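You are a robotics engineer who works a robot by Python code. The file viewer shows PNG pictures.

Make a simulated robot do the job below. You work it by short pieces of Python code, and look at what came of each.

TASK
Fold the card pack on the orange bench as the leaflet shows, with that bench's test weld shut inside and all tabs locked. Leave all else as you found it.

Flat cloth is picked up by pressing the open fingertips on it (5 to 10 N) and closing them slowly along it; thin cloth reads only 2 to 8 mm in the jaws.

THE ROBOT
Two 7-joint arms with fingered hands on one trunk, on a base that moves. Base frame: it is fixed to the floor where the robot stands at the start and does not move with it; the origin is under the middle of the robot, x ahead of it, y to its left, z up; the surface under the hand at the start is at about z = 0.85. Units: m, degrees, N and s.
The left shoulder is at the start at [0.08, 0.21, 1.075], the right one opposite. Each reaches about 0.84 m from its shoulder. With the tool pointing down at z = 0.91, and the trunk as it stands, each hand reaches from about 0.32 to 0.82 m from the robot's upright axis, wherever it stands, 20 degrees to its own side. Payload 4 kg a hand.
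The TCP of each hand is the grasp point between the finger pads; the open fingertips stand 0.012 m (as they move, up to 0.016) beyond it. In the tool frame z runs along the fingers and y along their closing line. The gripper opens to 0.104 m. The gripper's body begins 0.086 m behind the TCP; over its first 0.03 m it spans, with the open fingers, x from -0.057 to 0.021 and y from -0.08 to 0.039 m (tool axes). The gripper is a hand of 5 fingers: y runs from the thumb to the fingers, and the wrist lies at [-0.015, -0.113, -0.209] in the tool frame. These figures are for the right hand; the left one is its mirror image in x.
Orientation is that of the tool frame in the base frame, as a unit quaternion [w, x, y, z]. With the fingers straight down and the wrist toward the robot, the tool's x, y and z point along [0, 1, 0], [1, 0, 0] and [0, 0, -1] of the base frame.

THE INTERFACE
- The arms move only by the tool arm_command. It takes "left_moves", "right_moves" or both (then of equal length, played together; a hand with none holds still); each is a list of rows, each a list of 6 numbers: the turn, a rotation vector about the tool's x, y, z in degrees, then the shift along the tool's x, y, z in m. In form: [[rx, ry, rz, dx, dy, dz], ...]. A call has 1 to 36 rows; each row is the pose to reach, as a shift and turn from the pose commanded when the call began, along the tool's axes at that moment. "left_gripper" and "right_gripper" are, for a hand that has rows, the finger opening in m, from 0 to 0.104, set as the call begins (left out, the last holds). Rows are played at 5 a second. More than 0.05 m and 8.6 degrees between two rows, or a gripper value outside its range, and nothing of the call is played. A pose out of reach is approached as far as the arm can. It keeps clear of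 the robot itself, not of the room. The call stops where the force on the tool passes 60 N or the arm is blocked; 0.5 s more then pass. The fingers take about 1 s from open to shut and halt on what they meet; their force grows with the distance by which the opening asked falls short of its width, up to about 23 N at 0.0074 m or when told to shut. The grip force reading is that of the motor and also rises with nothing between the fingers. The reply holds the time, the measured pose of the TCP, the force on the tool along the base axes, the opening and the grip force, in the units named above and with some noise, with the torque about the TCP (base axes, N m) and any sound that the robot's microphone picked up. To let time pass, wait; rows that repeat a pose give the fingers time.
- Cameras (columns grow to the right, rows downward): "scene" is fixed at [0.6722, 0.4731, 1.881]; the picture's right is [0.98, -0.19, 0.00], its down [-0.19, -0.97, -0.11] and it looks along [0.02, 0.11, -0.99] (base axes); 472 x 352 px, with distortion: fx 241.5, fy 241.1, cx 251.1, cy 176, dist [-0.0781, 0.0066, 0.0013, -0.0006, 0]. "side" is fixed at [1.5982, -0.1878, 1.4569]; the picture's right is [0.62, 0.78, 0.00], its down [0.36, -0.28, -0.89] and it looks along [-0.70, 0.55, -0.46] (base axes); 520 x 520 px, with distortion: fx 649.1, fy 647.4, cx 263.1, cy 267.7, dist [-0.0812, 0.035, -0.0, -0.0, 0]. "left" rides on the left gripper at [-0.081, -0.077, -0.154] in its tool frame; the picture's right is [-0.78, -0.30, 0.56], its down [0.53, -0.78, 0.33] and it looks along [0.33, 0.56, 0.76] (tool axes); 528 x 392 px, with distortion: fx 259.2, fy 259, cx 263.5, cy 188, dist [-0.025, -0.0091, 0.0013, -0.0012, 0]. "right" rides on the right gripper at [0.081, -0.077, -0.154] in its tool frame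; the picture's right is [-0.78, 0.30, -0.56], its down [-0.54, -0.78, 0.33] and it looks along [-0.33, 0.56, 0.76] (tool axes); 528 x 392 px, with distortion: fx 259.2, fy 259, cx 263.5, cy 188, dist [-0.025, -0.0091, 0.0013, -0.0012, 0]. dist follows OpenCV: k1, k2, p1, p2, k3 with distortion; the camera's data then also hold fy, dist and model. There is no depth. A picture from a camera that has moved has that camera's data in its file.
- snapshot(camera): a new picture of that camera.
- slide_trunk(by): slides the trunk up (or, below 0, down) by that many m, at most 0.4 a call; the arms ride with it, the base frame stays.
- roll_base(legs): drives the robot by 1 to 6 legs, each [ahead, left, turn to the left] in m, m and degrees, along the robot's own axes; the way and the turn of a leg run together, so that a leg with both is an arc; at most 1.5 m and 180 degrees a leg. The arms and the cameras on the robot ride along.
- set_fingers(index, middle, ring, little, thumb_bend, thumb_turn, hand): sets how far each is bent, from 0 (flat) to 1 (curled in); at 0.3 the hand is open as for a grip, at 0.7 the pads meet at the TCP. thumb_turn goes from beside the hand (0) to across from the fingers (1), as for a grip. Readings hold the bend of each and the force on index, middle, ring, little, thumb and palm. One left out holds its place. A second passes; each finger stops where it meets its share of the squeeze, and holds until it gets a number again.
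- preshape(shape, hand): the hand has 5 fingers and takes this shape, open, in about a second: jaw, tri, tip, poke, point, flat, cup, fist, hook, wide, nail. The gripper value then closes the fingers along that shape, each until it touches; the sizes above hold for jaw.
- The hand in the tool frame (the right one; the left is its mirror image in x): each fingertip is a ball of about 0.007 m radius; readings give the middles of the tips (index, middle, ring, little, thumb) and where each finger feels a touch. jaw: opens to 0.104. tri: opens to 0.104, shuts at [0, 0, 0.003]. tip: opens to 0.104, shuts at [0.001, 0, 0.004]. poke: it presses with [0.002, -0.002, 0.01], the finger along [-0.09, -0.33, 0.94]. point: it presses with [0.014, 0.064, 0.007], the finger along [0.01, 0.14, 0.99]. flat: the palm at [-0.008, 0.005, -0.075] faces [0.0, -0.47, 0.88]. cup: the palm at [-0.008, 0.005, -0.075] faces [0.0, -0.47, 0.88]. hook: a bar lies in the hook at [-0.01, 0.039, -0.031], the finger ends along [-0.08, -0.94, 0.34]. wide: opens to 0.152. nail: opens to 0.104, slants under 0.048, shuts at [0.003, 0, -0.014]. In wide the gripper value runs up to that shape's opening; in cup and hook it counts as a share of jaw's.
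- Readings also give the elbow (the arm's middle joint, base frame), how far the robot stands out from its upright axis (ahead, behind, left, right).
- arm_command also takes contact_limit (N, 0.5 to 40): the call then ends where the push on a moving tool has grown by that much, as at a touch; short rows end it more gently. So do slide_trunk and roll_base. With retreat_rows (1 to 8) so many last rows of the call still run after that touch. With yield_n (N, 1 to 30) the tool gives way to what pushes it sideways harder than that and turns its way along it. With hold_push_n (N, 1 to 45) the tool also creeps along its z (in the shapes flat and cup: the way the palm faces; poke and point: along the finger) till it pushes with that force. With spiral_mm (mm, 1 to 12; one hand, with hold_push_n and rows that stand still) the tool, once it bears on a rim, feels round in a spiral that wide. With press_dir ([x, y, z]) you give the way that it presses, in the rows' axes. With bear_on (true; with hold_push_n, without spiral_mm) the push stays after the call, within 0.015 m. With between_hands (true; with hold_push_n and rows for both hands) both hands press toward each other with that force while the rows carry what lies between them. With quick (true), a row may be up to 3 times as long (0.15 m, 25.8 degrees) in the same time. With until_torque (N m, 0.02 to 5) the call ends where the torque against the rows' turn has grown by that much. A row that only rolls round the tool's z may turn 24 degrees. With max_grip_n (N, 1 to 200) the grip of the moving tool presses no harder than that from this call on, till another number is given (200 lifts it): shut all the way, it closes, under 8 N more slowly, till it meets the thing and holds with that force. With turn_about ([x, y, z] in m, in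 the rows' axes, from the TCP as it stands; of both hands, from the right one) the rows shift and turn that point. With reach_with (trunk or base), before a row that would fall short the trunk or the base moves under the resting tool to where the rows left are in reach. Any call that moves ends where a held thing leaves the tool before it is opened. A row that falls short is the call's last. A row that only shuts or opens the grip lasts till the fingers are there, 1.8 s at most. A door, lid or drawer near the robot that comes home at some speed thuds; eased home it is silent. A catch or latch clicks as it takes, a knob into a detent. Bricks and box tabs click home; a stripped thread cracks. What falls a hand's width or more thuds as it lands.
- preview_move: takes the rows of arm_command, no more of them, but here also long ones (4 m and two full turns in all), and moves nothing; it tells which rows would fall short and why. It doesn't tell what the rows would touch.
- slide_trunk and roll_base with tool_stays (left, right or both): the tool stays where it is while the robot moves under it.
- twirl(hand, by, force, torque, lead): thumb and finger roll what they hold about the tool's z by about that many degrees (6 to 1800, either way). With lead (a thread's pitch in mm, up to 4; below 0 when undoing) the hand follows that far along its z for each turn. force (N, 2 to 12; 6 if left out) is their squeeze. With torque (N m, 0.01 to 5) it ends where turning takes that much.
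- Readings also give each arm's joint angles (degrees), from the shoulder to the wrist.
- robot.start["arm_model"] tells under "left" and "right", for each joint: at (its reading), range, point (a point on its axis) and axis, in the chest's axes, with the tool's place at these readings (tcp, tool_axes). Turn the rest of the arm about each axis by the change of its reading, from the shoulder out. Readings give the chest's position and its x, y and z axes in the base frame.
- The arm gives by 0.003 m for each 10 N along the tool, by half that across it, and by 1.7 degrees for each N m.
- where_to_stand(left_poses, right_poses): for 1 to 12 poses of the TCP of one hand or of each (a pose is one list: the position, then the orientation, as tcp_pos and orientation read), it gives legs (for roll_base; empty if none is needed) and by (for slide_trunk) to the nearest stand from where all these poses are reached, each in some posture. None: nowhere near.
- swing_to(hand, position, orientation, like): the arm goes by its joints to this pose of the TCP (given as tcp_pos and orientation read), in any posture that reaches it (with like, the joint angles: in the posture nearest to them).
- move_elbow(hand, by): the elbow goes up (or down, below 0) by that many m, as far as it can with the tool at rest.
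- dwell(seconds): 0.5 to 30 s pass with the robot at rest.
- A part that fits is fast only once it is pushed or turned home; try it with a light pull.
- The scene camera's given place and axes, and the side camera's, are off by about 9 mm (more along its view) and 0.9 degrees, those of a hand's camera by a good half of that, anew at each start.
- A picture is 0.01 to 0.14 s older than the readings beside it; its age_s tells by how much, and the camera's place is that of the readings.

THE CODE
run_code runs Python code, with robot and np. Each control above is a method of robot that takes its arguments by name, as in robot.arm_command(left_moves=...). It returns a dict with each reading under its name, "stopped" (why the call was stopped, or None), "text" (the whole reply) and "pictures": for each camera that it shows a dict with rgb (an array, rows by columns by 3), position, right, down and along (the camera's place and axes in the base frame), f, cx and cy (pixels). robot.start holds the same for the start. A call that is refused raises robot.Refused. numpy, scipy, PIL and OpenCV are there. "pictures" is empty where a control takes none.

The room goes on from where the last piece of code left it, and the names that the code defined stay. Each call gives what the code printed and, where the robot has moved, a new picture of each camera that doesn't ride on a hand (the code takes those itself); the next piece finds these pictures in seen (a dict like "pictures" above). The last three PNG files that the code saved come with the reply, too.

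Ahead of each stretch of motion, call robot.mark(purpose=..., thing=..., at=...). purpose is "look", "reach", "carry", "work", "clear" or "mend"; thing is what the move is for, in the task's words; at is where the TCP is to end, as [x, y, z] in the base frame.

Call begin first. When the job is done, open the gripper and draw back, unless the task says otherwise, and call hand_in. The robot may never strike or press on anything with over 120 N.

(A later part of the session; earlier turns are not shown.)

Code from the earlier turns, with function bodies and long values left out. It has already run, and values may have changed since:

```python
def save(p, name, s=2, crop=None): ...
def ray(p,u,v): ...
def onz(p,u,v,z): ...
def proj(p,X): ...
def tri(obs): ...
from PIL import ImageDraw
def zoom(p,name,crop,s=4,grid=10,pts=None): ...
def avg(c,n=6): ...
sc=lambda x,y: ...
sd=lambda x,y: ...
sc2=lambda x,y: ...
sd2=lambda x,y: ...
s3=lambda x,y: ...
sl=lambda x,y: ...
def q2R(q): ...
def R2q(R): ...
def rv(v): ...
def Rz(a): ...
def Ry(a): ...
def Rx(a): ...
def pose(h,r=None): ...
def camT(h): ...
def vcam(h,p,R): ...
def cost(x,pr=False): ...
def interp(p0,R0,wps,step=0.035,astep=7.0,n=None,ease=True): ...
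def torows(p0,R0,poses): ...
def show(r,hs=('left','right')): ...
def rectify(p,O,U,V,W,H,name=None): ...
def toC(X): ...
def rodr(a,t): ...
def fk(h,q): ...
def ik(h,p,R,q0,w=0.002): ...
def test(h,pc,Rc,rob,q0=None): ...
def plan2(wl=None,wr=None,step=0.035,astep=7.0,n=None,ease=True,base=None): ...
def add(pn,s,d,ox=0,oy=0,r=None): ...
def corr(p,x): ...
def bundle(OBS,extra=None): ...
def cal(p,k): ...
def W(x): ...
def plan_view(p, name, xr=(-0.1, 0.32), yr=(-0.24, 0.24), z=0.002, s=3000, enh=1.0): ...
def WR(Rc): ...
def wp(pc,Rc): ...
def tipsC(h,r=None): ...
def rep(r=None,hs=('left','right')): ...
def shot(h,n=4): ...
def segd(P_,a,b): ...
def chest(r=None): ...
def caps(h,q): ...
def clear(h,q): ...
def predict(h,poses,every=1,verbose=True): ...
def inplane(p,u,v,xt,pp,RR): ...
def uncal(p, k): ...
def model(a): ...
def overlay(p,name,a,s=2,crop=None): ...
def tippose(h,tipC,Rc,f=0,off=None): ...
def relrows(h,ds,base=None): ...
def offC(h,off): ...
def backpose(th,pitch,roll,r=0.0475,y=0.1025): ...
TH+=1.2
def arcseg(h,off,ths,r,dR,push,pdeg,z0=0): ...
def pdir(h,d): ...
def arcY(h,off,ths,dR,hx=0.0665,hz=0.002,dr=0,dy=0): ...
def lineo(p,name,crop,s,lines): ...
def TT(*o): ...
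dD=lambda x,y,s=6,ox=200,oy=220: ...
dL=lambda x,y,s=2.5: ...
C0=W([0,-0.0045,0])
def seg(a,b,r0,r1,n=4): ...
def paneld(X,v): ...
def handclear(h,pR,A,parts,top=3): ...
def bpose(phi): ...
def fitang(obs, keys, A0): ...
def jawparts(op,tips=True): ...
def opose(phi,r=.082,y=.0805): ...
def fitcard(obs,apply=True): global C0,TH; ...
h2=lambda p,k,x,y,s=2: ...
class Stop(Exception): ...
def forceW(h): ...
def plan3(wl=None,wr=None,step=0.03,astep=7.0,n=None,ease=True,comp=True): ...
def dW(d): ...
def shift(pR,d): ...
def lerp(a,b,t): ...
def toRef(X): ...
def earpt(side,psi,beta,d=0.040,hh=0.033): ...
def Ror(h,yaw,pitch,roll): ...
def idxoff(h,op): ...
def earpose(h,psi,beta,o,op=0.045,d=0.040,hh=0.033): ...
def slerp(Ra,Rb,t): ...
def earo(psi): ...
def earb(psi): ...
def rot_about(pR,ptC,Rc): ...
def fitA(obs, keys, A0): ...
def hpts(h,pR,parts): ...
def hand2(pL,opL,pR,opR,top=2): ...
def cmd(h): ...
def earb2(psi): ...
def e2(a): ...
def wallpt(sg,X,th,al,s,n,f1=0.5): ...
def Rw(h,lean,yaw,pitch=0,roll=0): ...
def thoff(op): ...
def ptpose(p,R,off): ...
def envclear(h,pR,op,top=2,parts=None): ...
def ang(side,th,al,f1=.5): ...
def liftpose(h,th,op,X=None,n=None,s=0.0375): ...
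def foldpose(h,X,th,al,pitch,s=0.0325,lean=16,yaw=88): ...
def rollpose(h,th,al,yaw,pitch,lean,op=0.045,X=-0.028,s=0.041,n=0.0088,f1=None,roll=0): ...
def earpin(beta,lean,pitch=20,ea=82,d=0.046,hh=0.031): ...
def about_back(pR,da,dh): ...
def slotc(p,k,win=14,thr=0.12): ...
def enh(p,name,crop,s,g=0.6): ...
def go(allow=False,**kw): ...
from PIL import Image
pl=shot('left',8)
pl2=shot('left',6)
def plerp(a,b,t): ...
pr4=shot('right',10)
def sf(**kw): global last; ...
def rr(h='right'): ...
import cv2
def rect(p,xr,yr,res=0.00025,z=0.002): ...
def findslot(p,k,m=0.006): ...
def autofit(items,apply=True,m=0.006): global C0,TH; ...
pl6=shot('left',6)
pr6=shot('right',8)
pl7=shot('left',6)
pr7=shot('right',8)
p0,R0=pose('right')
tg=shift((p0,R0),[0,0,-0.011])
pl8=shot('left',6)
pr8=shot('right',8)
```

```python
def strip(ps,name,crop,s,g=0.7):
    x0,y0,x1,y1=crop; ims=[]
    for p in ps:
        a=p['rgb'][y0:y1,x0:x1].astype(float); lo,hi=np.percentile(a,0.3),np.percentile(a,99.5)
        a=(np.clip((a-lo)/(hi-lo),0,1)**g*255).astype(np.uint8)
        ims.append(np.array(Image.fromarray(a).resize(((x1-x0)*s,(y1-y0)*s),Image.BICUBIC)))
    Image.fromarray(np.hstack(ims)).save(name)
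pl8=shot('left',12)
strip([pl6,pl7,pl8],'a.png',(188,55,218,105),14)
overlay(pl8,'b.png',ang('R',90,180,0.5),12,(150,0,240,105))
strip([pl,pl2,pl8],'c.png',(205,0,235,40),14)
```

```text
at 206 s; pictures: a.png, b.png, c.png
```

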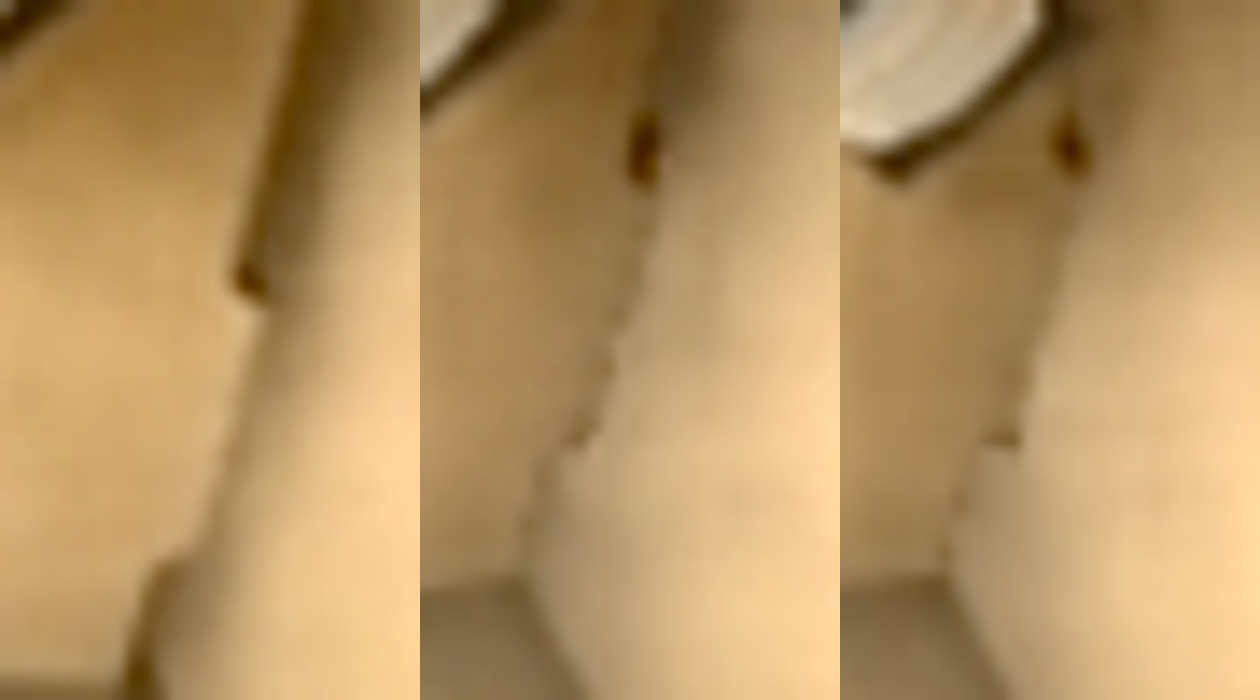

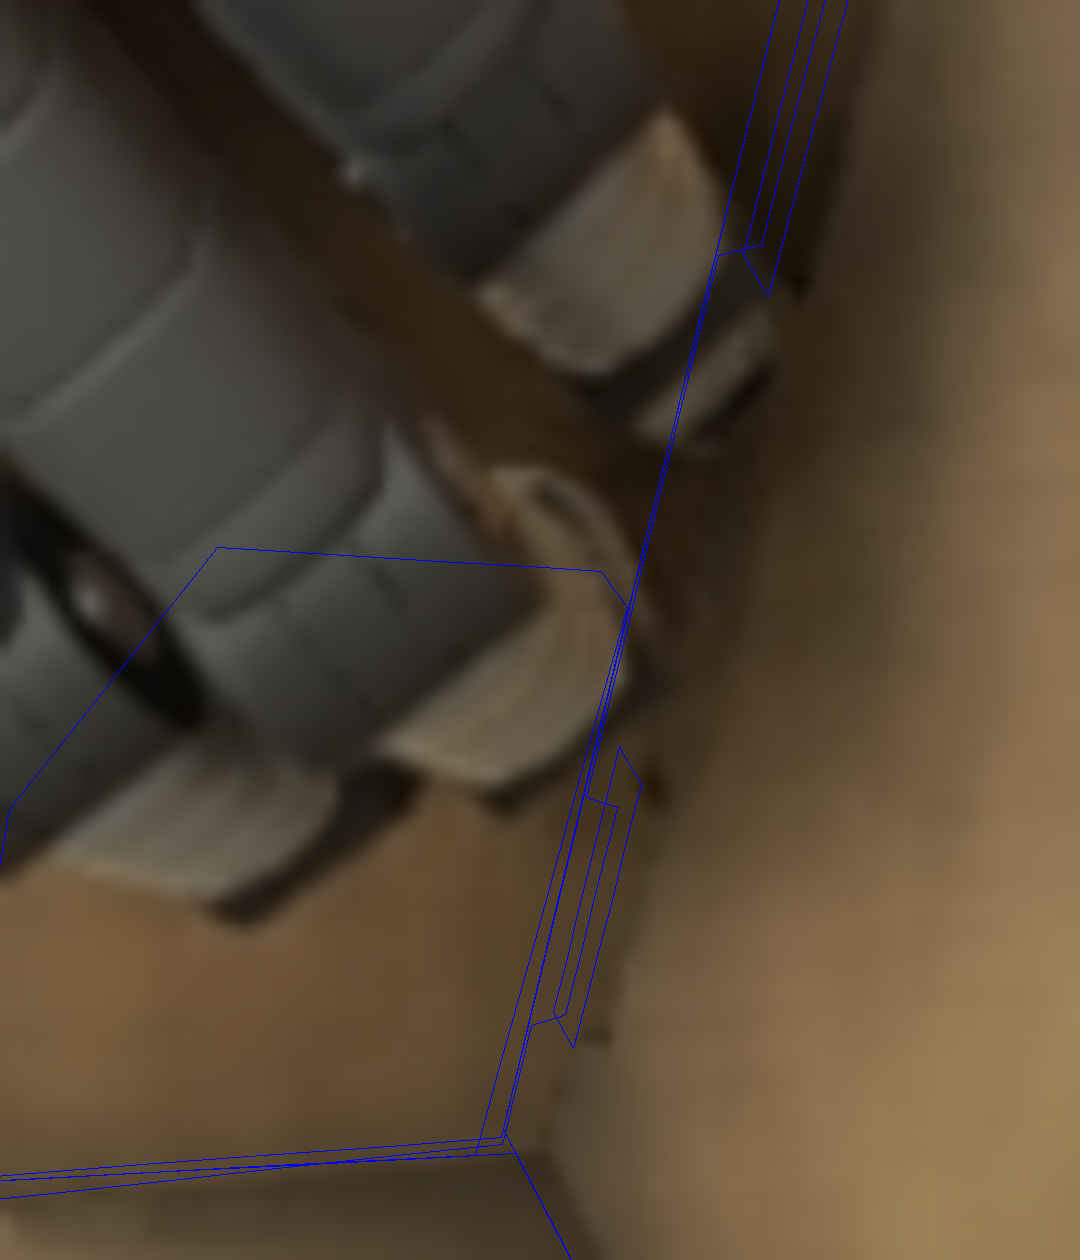

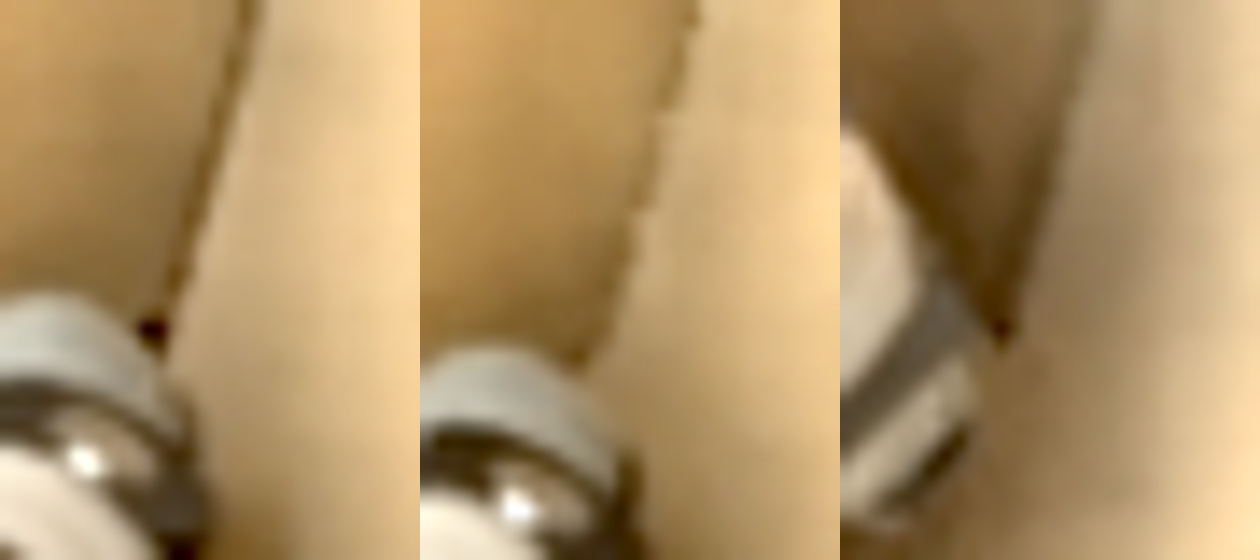

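```python
cR=tg
tg=shift(cR,[0,-0.003,-0.012])
go(allow=True,right_moves=torows(cR[0],cR[1],interp(cR[0],cR[1],[tg],n=5,ease=False)),contact_limit=13)
rr()
pl9=shot('left',10); pr9=shot('right',8)
strip([pl7,pl8,pl9],'a.png',(188,55,218,105),14)
enh(pr9,'b.png',(195,165,335,235),8,0.55)
```

```text
>> ["stopped in row 5 (right hand): the force on the tool changed by as much as was asked; the commanded pose now lies on the row's line, as far along as the tool got"]
t 207.3 right tcp [-0.0222 -0.0927  0.0209] F [-0.6, -1.6, 3.2] ff [1.7, 0.0, 0.0, 0.5, 2.9, 0.1] bend [0.69, 0.62, 0.61, 0.73, 0.67, 1.0] w 0.0079
  tips [[-0.0239, -0.084, 0.014], [-0.011, -0.0748, 0.0252], [-0.0007, -0.0742, 0.0382], [-0.0032, -0.0901, 0.0614], [-0.0206, -0.1057, 0.0191]]
  touch [[0.0056, 0.0044, 0.0044], None, None, [-0.0374, 0.0005, -0.013], [-0.0001, -0.0073, 0.0028]]
at 207 s; pictures: scene, side, a.png, b.png
```

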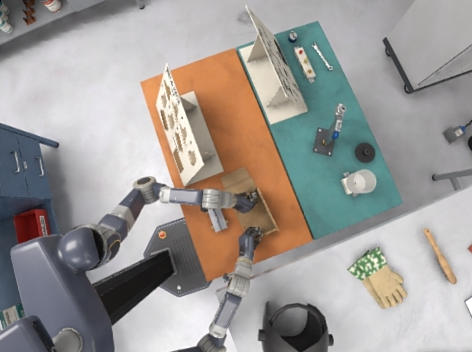

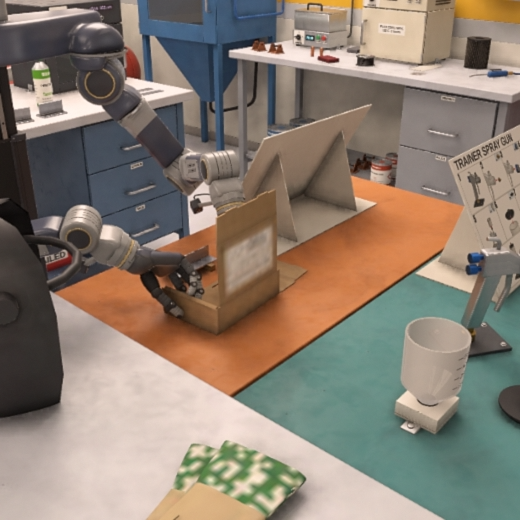

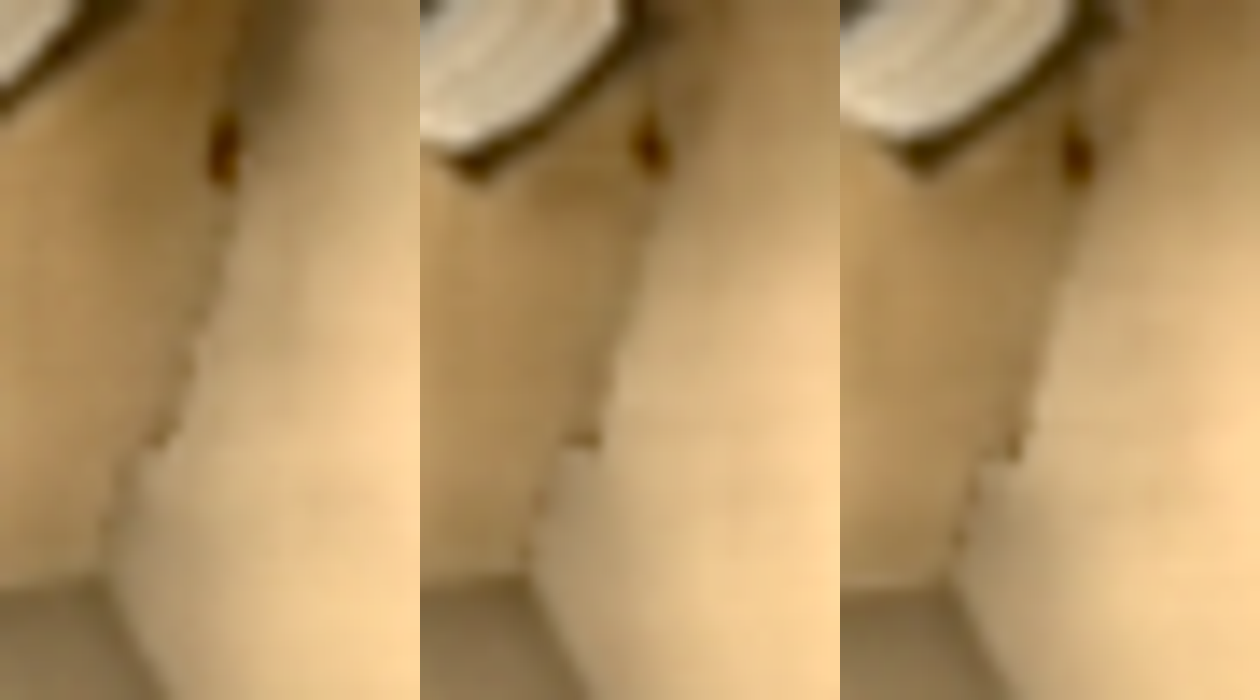

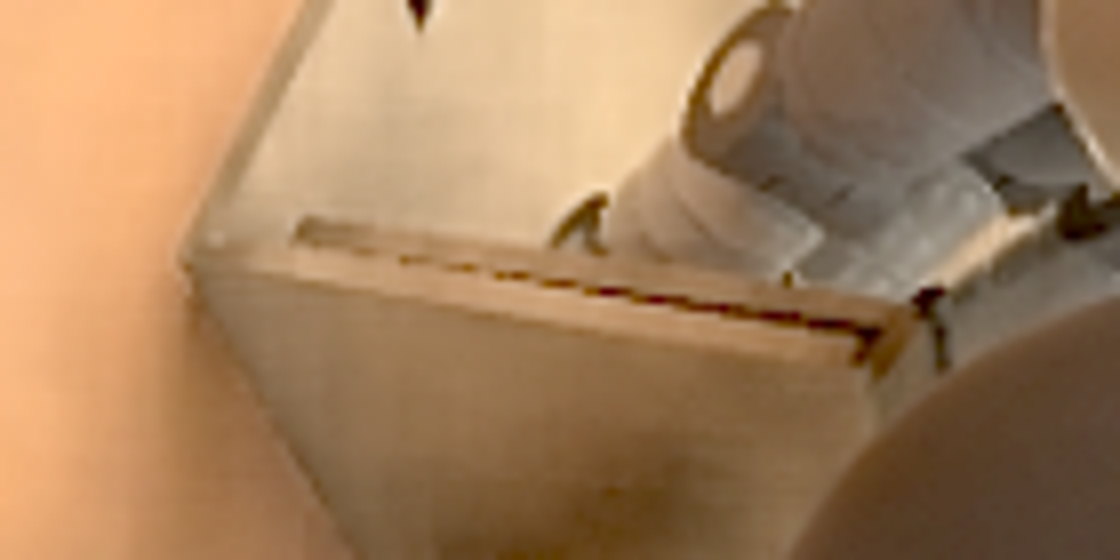

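```python
def rectX(p,X,yr,zr,res=0.0001):
    ys=np.arange(yr[0],yr[1],res); zs=np.arange(zr[1],zr[0],-res)
    G=np.array([[X,y,z] for z in zs for y in ys[::-1]])
    uv=proj(p,G@Rz(TH).T+np.array(C0)).astype(np.float32).reshape(len(zs),len(ys),2)
    a=cv2.remap(p['rgb'].astype(np.float32),uv[...,0],uv[...,1],cv2.INTER_CUBIC)
    lo,hi=np.percentile(a,0.5),np.percentile(a,99.5); a=(np.clip((a-lo)/(hi-lo),0,1)**.7*255).astype(np.uint8)
    im=Image.fromarray(a); d=ImageDraw.Draw(im)
    for z in np.arange(np.ceil(zr[0]*200)/200,zr[1],0.005):
        r=(zr[1]-z)/res; d.line([(0,r),(10,r)],fill=(255,0,0)); d.text((12,r-5),'%d'%round(z*1000),fill=(255,0,0))
    for y in np.arange(np.ceil(yr[0]*200)/200,yr[1],0.005):
        c=(yr[1]-y)/res; d.line([(c,0),(c,10)],fill=(255,0,0)); d.text((c-8,12),'%d'%round(y*1000),fill=(255,0,0))
    return np.array(im)
Image.fromarray(np.hstack([rectX(p,-0.062,(-0.108,-0.078),(-0.008,0.066)) for p in (pr4,pr7,pr8,pr9)])).save('a.png')
Image.fromarray(np.hstack([rectX(p,-0.0668,(-0.108,-0.078),(-0.008,0.066)) for p in (pr4,pr7,pr8,pr9)])).save('b.png')
print(toC(pr9['position']),toC(pl9['position']))
```

```text
[-0.1865 -0.1717  0.0843] [-0.1453  0.1045  0.1254]
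at 207 s; pictures: a.png, b.png
```

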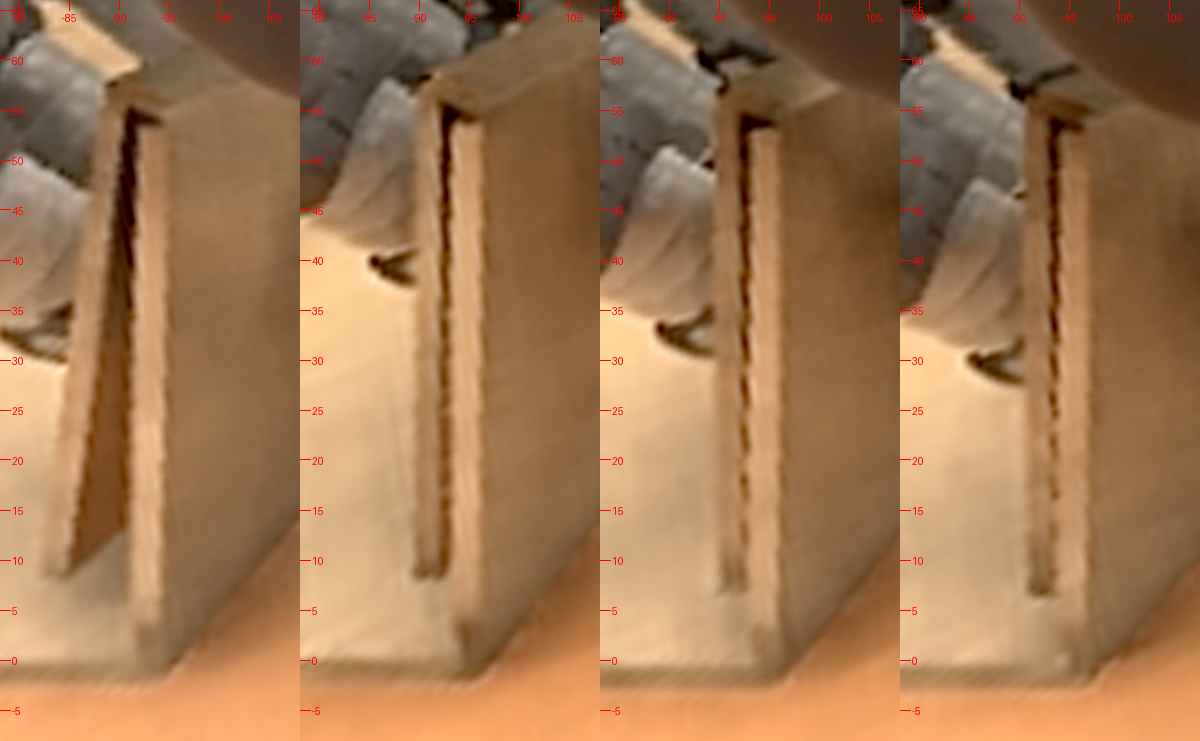

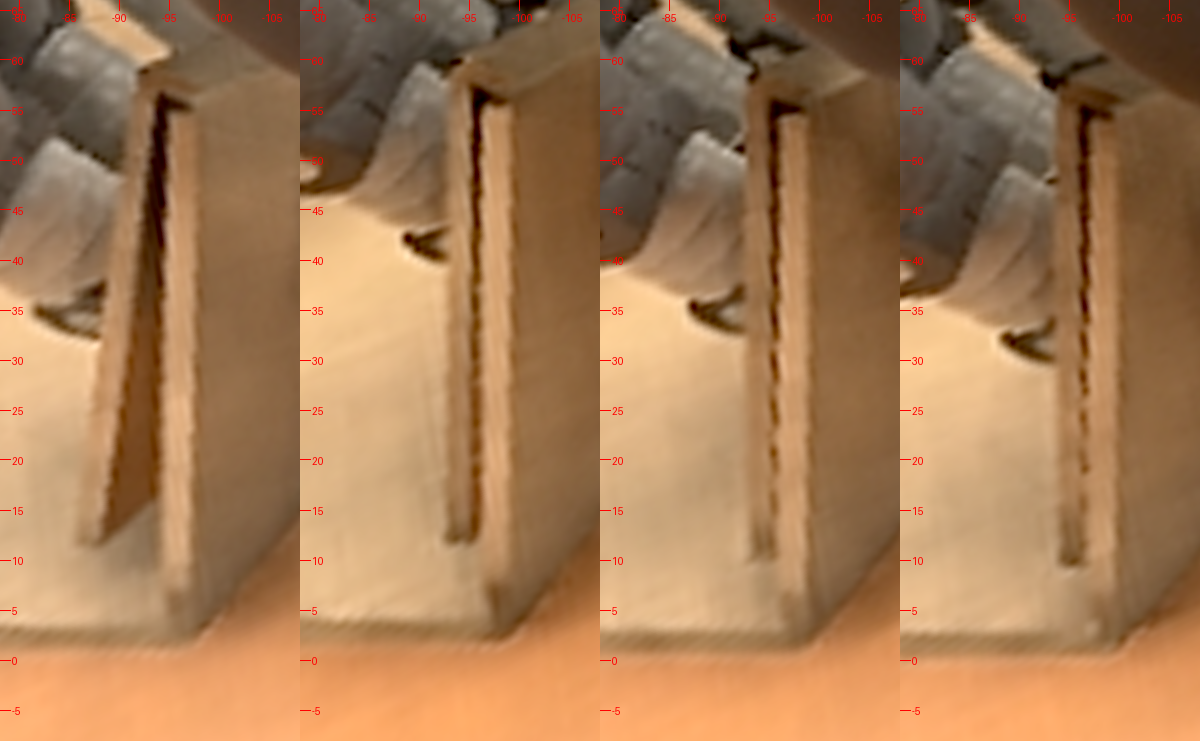

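```python
sf(hand='right',index=0.688)
rr()
pl10=shot('left',10); pr10=shot('right',8)
strip([pl8,pl9,pl10],'a.png',(188,55,218,105),14)
Image.fromarray(np.hstack([rectX(p,-0.062,(-0.108,-0.078),(-0.008,0.066)) for p in (pr8,pr9,pr10)])).save('b.png')
```

```text
t 208.2 right tcp [-0.0224 -0.0911  0.0234] F [0.0, -0.4, 5.1] ff [0.0, 0.1, 0.1, 7.2, 6.7, 0.0] bend [0.68, 0.62, 0.61, 0.74, 0.68, 1.0] w 0.0085
  tips [[-0.0228, -0.0814, 0.0161], [-0.0113, -0.0731, 0.0277], [-0.0009, -0.0725, 0.0407], [-0.003, -0.0887, 0.0623], [-0.0195, -0.1041, 0.0207]]
  touch [None, None, None, [-0.0383, -0.0001, -0.0113], [-0.0004, -0.0071, 0.0042]]
at 208 s; pictures: scene, side, a.png, b.png
```

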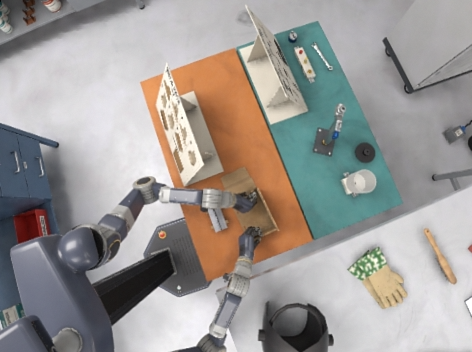

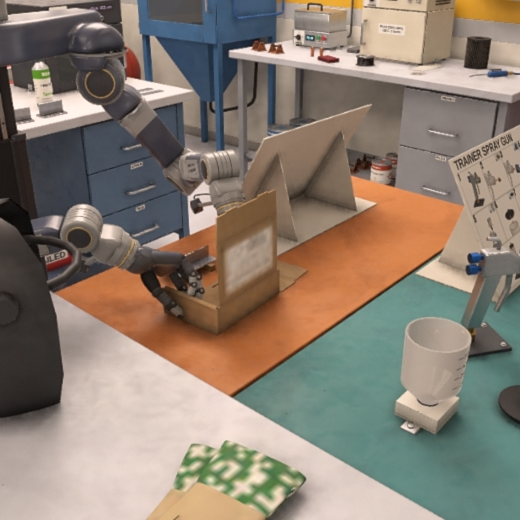

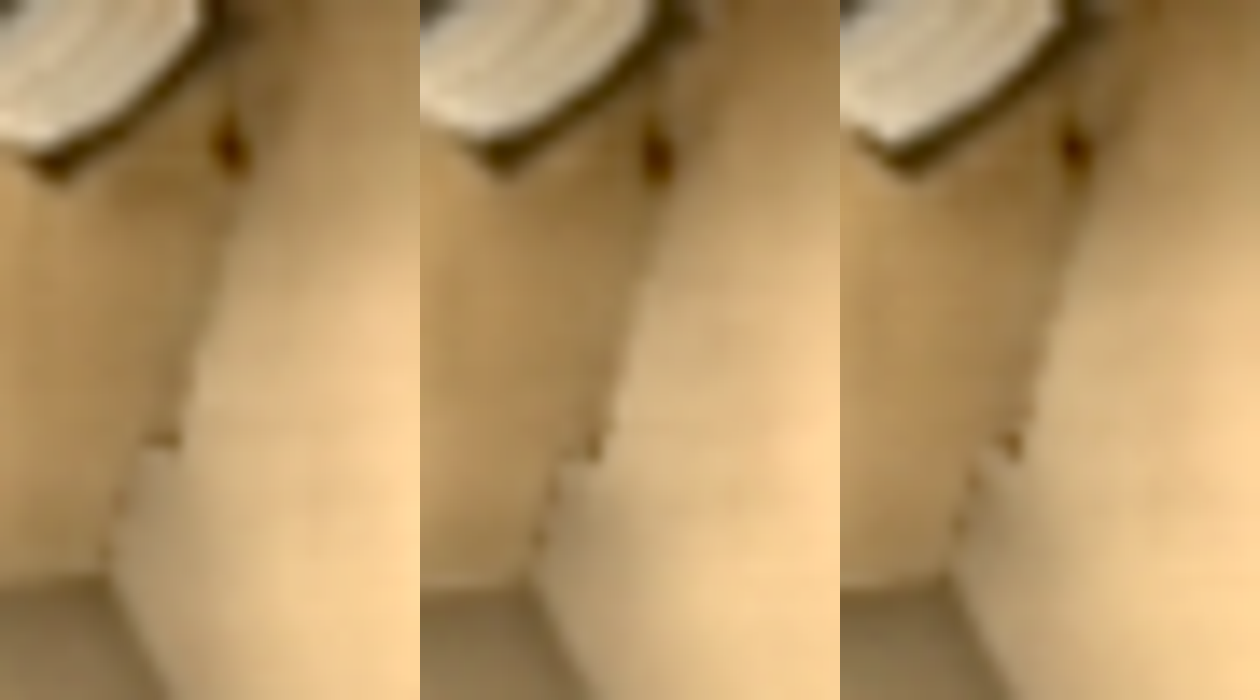

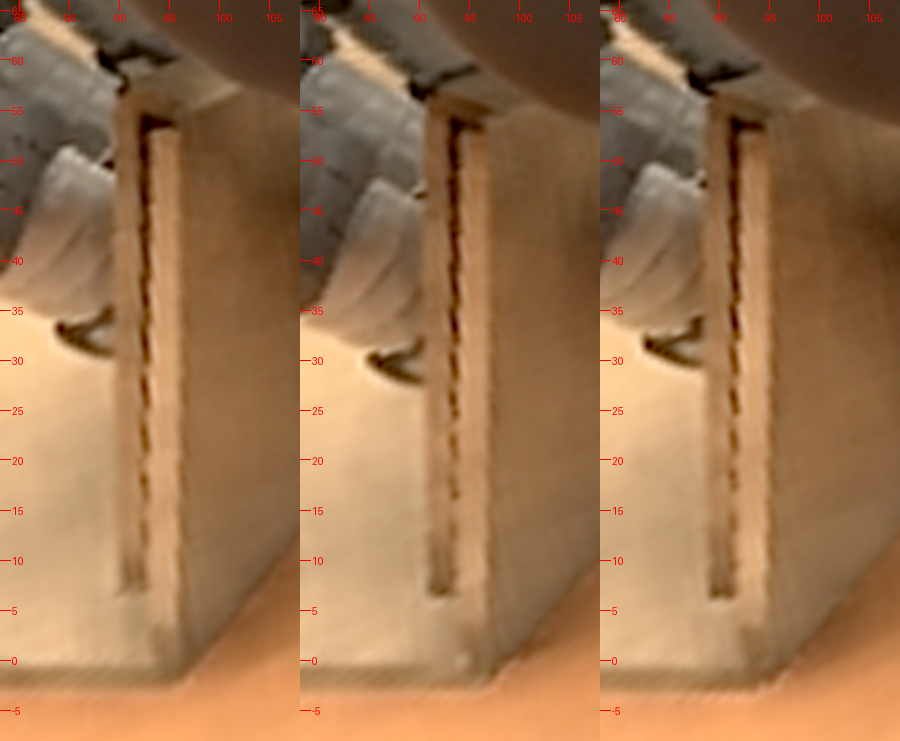

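```python
sf(hand='right',index=0.712)
rr()
pl11=shot('left',10); pr11=shot('right',8)
strip([pl9,pl10,pl11],'a.png',(188,55,218,105),14)
Image.fromarray(np.hstack([rectX(p,-0.062,(-0.108,-0.078),(-0.008,0.066)) for p in (pr9,pr10,pr11)])).save('b.png')
```

```text
t 209.5 right tcp [-0.0233 -0.0916  0.0223] F [-1.1, -1.2, 3.2] ff [2.8, 0.0, 0.0, 4.2, 5.4, 0.1] bend [0.7, 0.62, 0.61, 0.73, 0.67, 1.0] w 0.0067
  tips [[-0.0245, -0.0844, 0.0153], [-0.0121, -0.0736, 0.0266], [-0.0016, -0.0731, 0.0395], [-0.0036, -0.0893, 0.061], [-0.0205, -0.1047, 0.0211]]
  touch [[0.0068, 0.0021, 0.004], None, None, [-0.0389, 0.0009, -0.0136], [-0.0007, -0.0066, 0.0023]]
at 209 s; pictures: scene, side, a.png, b.png
```

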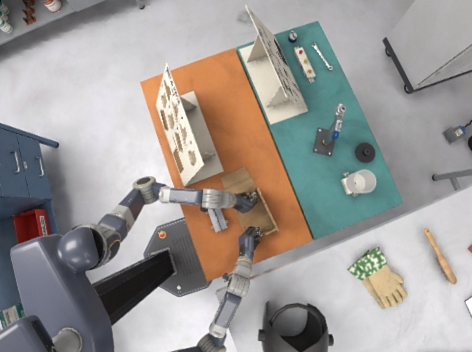

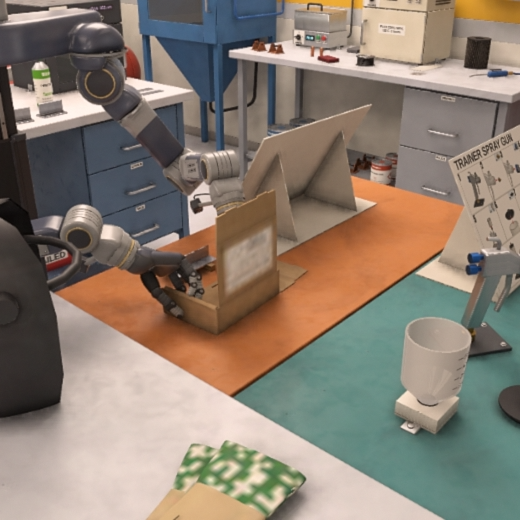

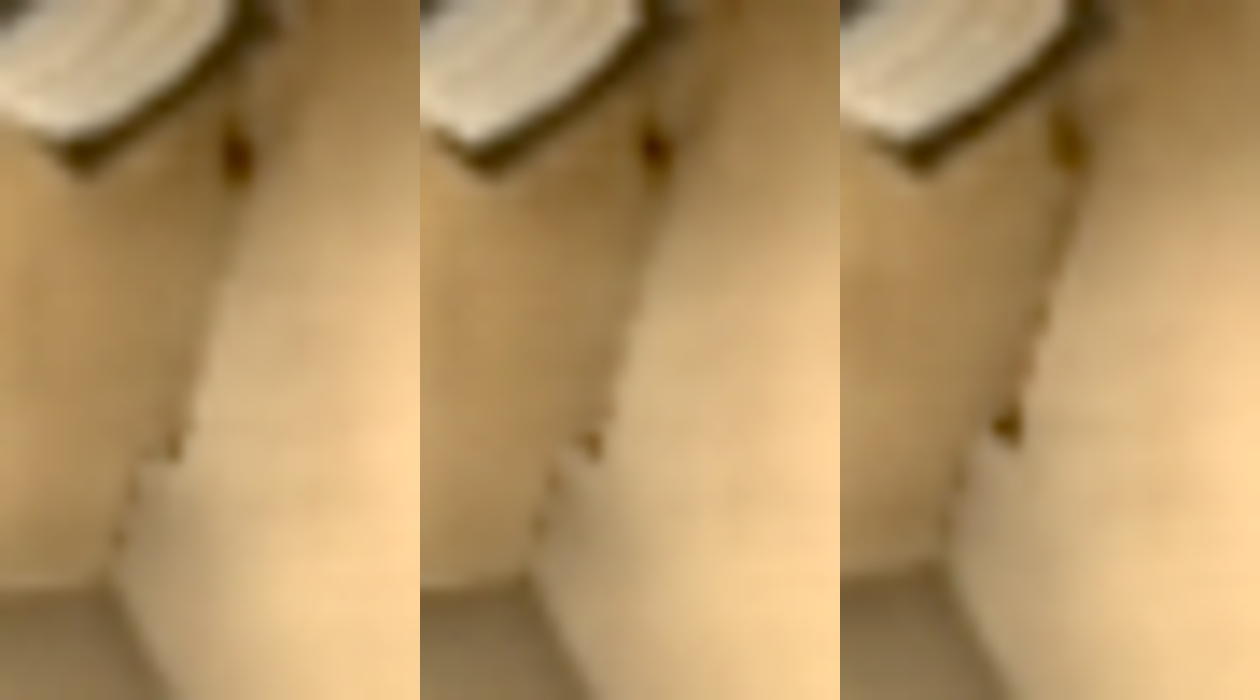

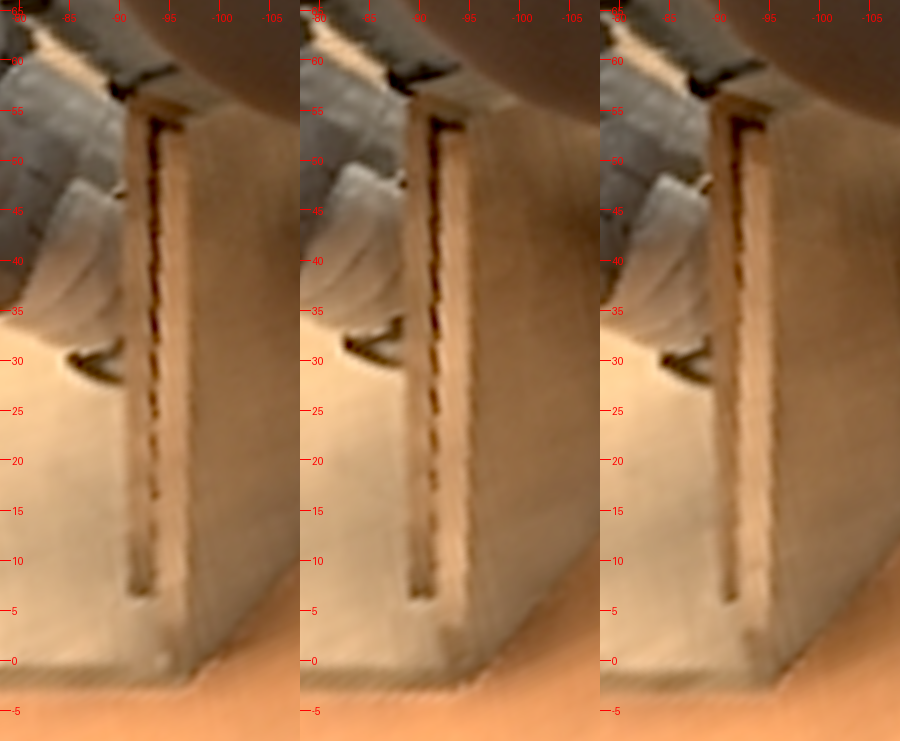

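```python
p0,R0=pose('right')
tg=shift((p0,R0),[0,-0.0035,-0.013])
go(allow=True,right_moves=torows(p0,R0,interp(p0,R0,[tg],n=6,ease=False)+[tg]))
rr()
pl12=shot('left',10); pr12=shot('right',8)
strip([pl10,pl11,pl12],'a.png',(188,55,218,105),14)
Image.fromarray(np.hstack([rectX(p,-0.062,(-0.108,-0.078),(-0.008,0.066)) for p in (pr10,pr11,pr12)])).save('b.png')
```

```text
t 211.4 right tcp [-0.0236 -0.0908  0.0178] F [-5.4, 3.2, 16.5] ff [8.0, 0.1, 0.0, 11.1, 7.2, 0.1] bend [0.71, 0.62, 0.61, 0.73, 0.68, 1.0] w 0.0068
  tips [[-0.0254, -0.0858, 0.0121], [-0.0126, -0.0728, 0.0223], [-0.0024, -0.0721, 0.0354], [-0.0027, -0.0878, 0.0589], [-0.0185, -0.1045, 0.0187]]
  touch [[0.0072, 0.0027, 0.0067], None, None, [-0.0441, -0.0005, -0.011], [-0.004, -0.0088, 0.0031]]
at 211 s; pictures: scene, side, a.png, b.png
```

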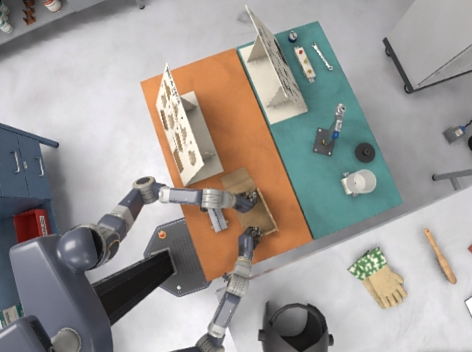

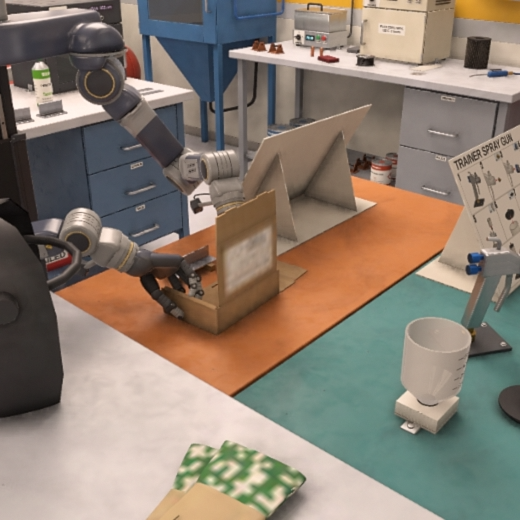

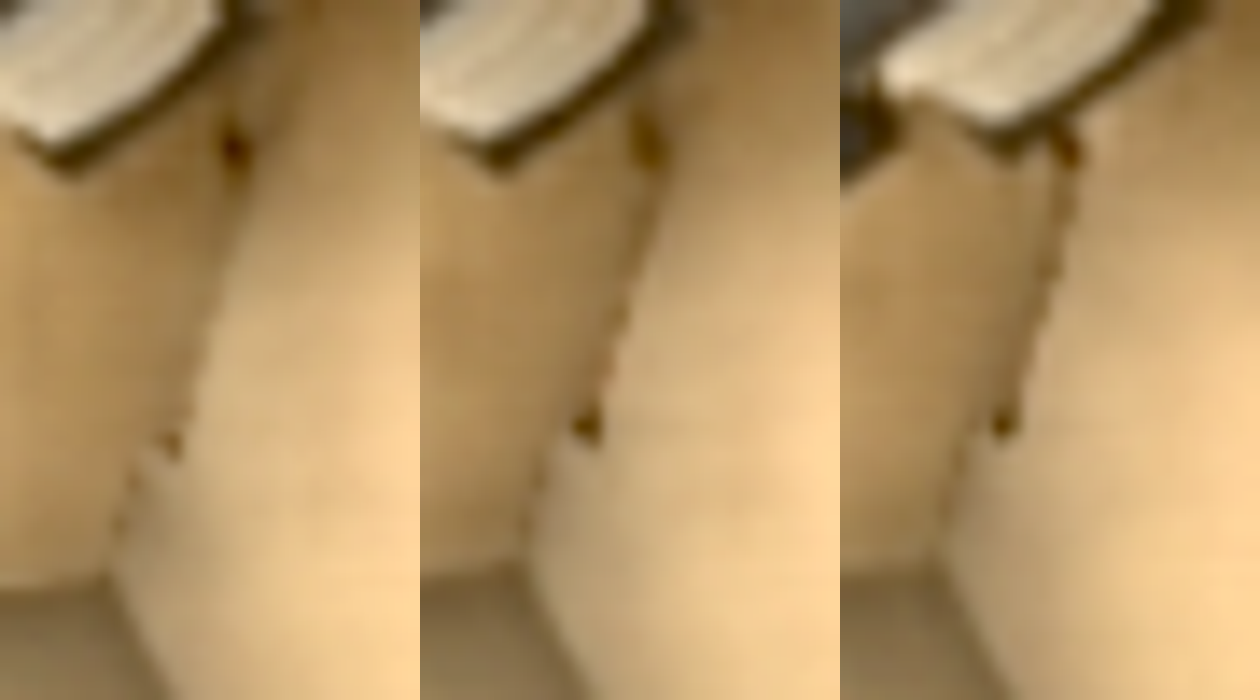

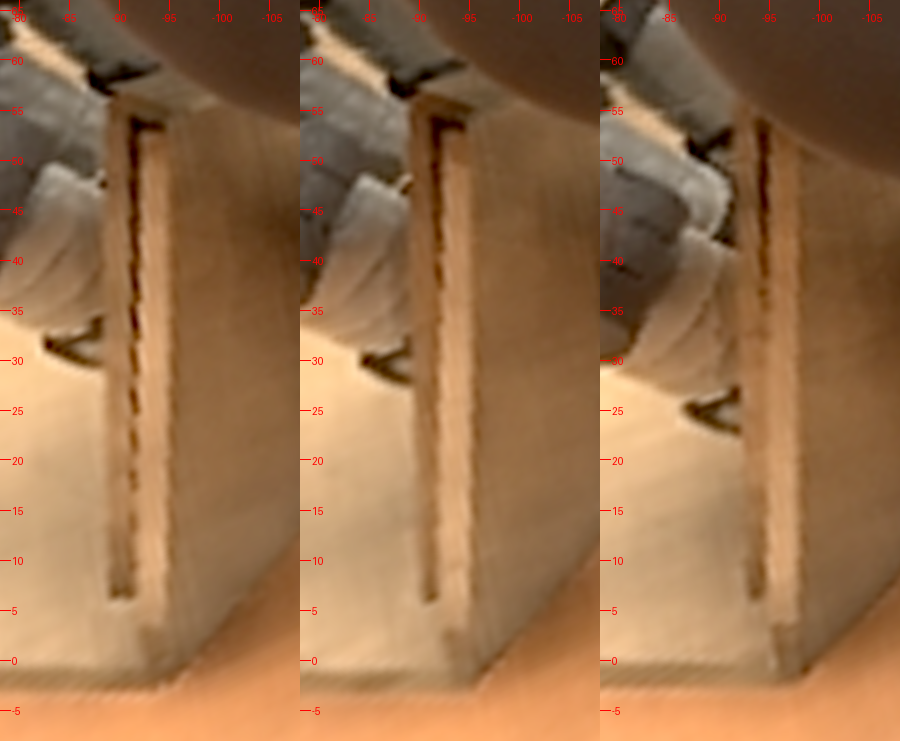

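```python
def rectZ(p,xr,yr,res=0.0002,z=0.002,g=.7,step=0.01):
    a,xs,ys=rect(p,xr,yr,res,z); a=a[::-1,::-1]
    lo,hi=np.percentile(a[a.sum(-1)>0],0.5),np.percentile(a,99.7); a=(np.clip((a-lo)/(hi-lo),0,1)**g*255).astype(np.uint8)
    im=Image.fromarray(a); d=ImageDraw.Draw(im)
    for x in np.arange(np.ceil(xr[0]/step)*step,xr[1],step):
        r=(xs[-1]-x)/res; d.line([(0,r),(10,r)],fill=(255,0,0)); d.text((12,r-5),'%d'%round(x*1000),fill=(255,0,0))
    for y in np.arange(np.ceil(yr[0]/step)*step,yr[1],step):
        c=(ys[-1]-y)/res; d.line([(c,0),(c,10)],fill=(255,0,0)); d.text((c-8,12),'%d'%round(y*1000),fill=(255,0,0))
    return np.array(im)
Image.fromarray(rectZ(pl12,(-0.075,0.0),(0.08,0.225),0.000125,step=0.005)).save('a.png')
enh(pl12,'b.png',(120,0,260,130),8)
enh(pr12,'c.png',(225,170,345,250),9,.55)
```

```text
at 211 s; pictures: a.png, b.png, c.png
```

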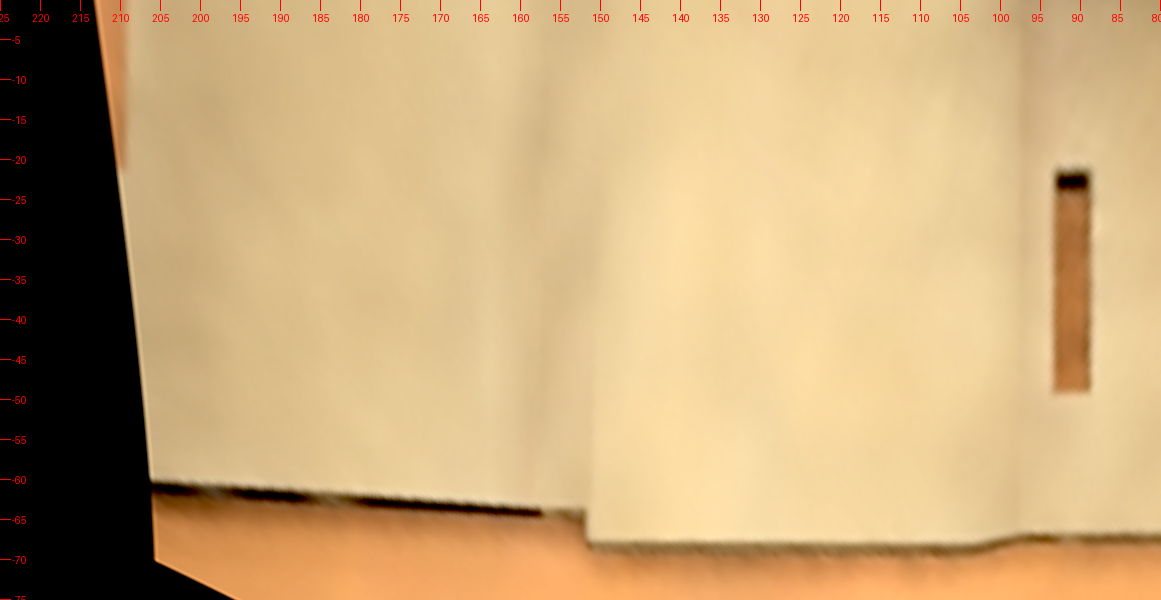

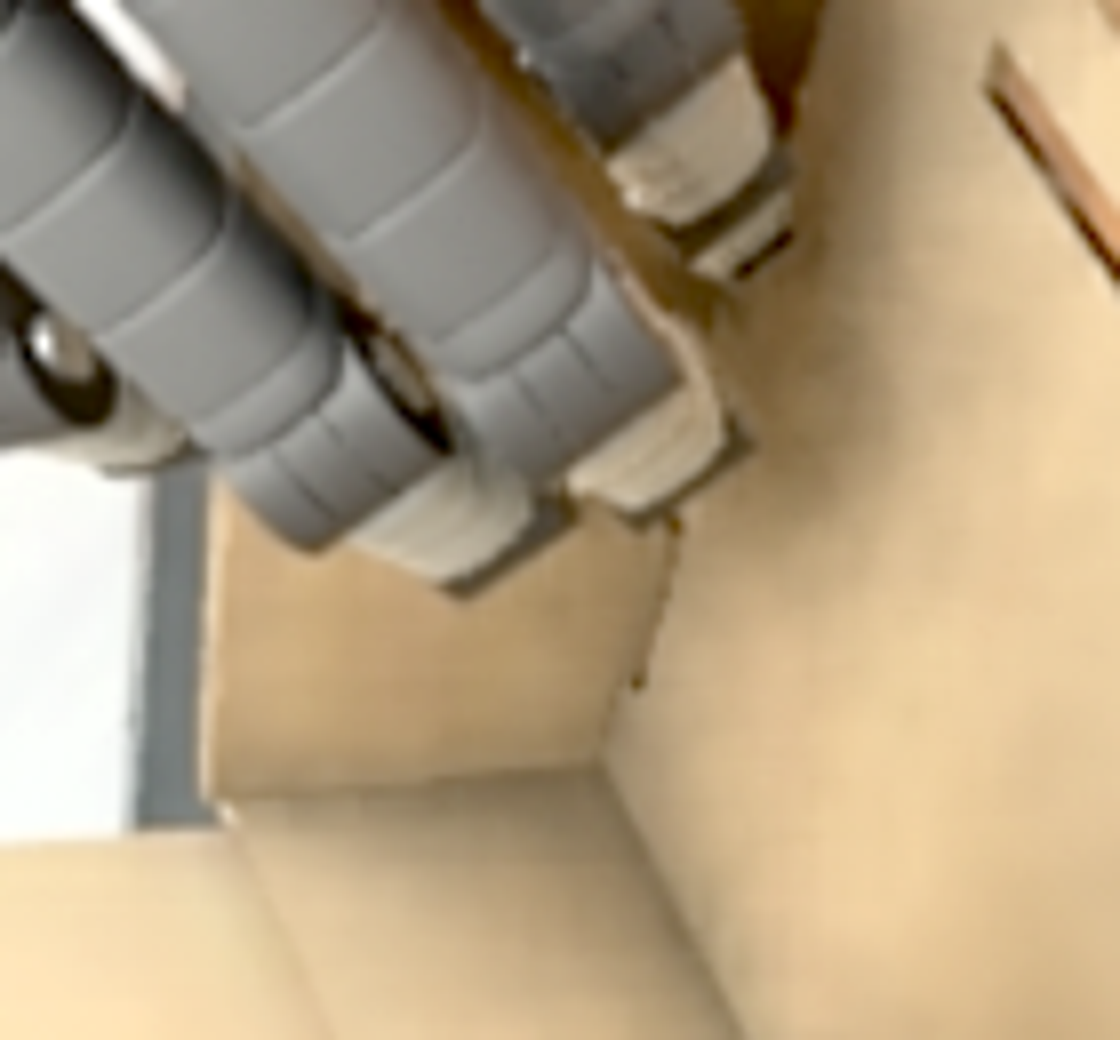

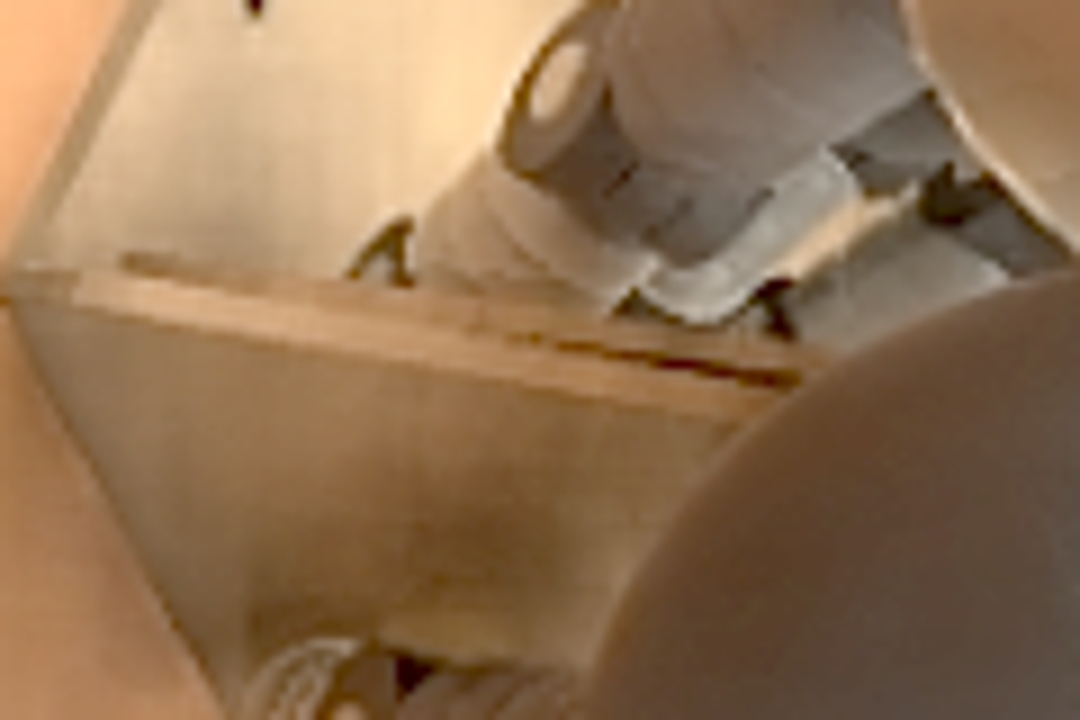

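```python
cR=tg
sf(hand='right',index=0.63)
rr()
pl13=shot('left',10); pr13=shot('right',8)
strip([pl11,pl12,pl13],'a.png',(188,55,218,105),14)
Image.fromarray(np.hstack([rectX(p,-0.060,(-0.108,-0.078),(-0.008,0.066)) for p in (pr11,pr12,pr13)])).save('b.png')
```

```text
t 212.7 right tcp [-0.0228 -0.0915  0.0177] F [-0.1, 4.4, 15.9] ff [12.0, 0.1, 0.1, 7.3, 6.0, 0.0] bend [0.64, 0.62, 0.61, 0.73, 0.67, 1.0] w 0.0155
  tips [[-0.024, -0.0763, 0.0108], [-0.0118, -0.0735, 0.0222], [-0.0017, -0.0729, 0.0354], [-0.0026, -0.0883, 0.058], [-0.0185, -0.1058, 0.0167]]
  touch [[0.0084, 0.0158, 0.012], None, None, [-0.042, 0.0, -0.013], [-0.0022, -0.0085, 0.0028]]
at 213 s; pictures: scene, side, a.png, b.png
```

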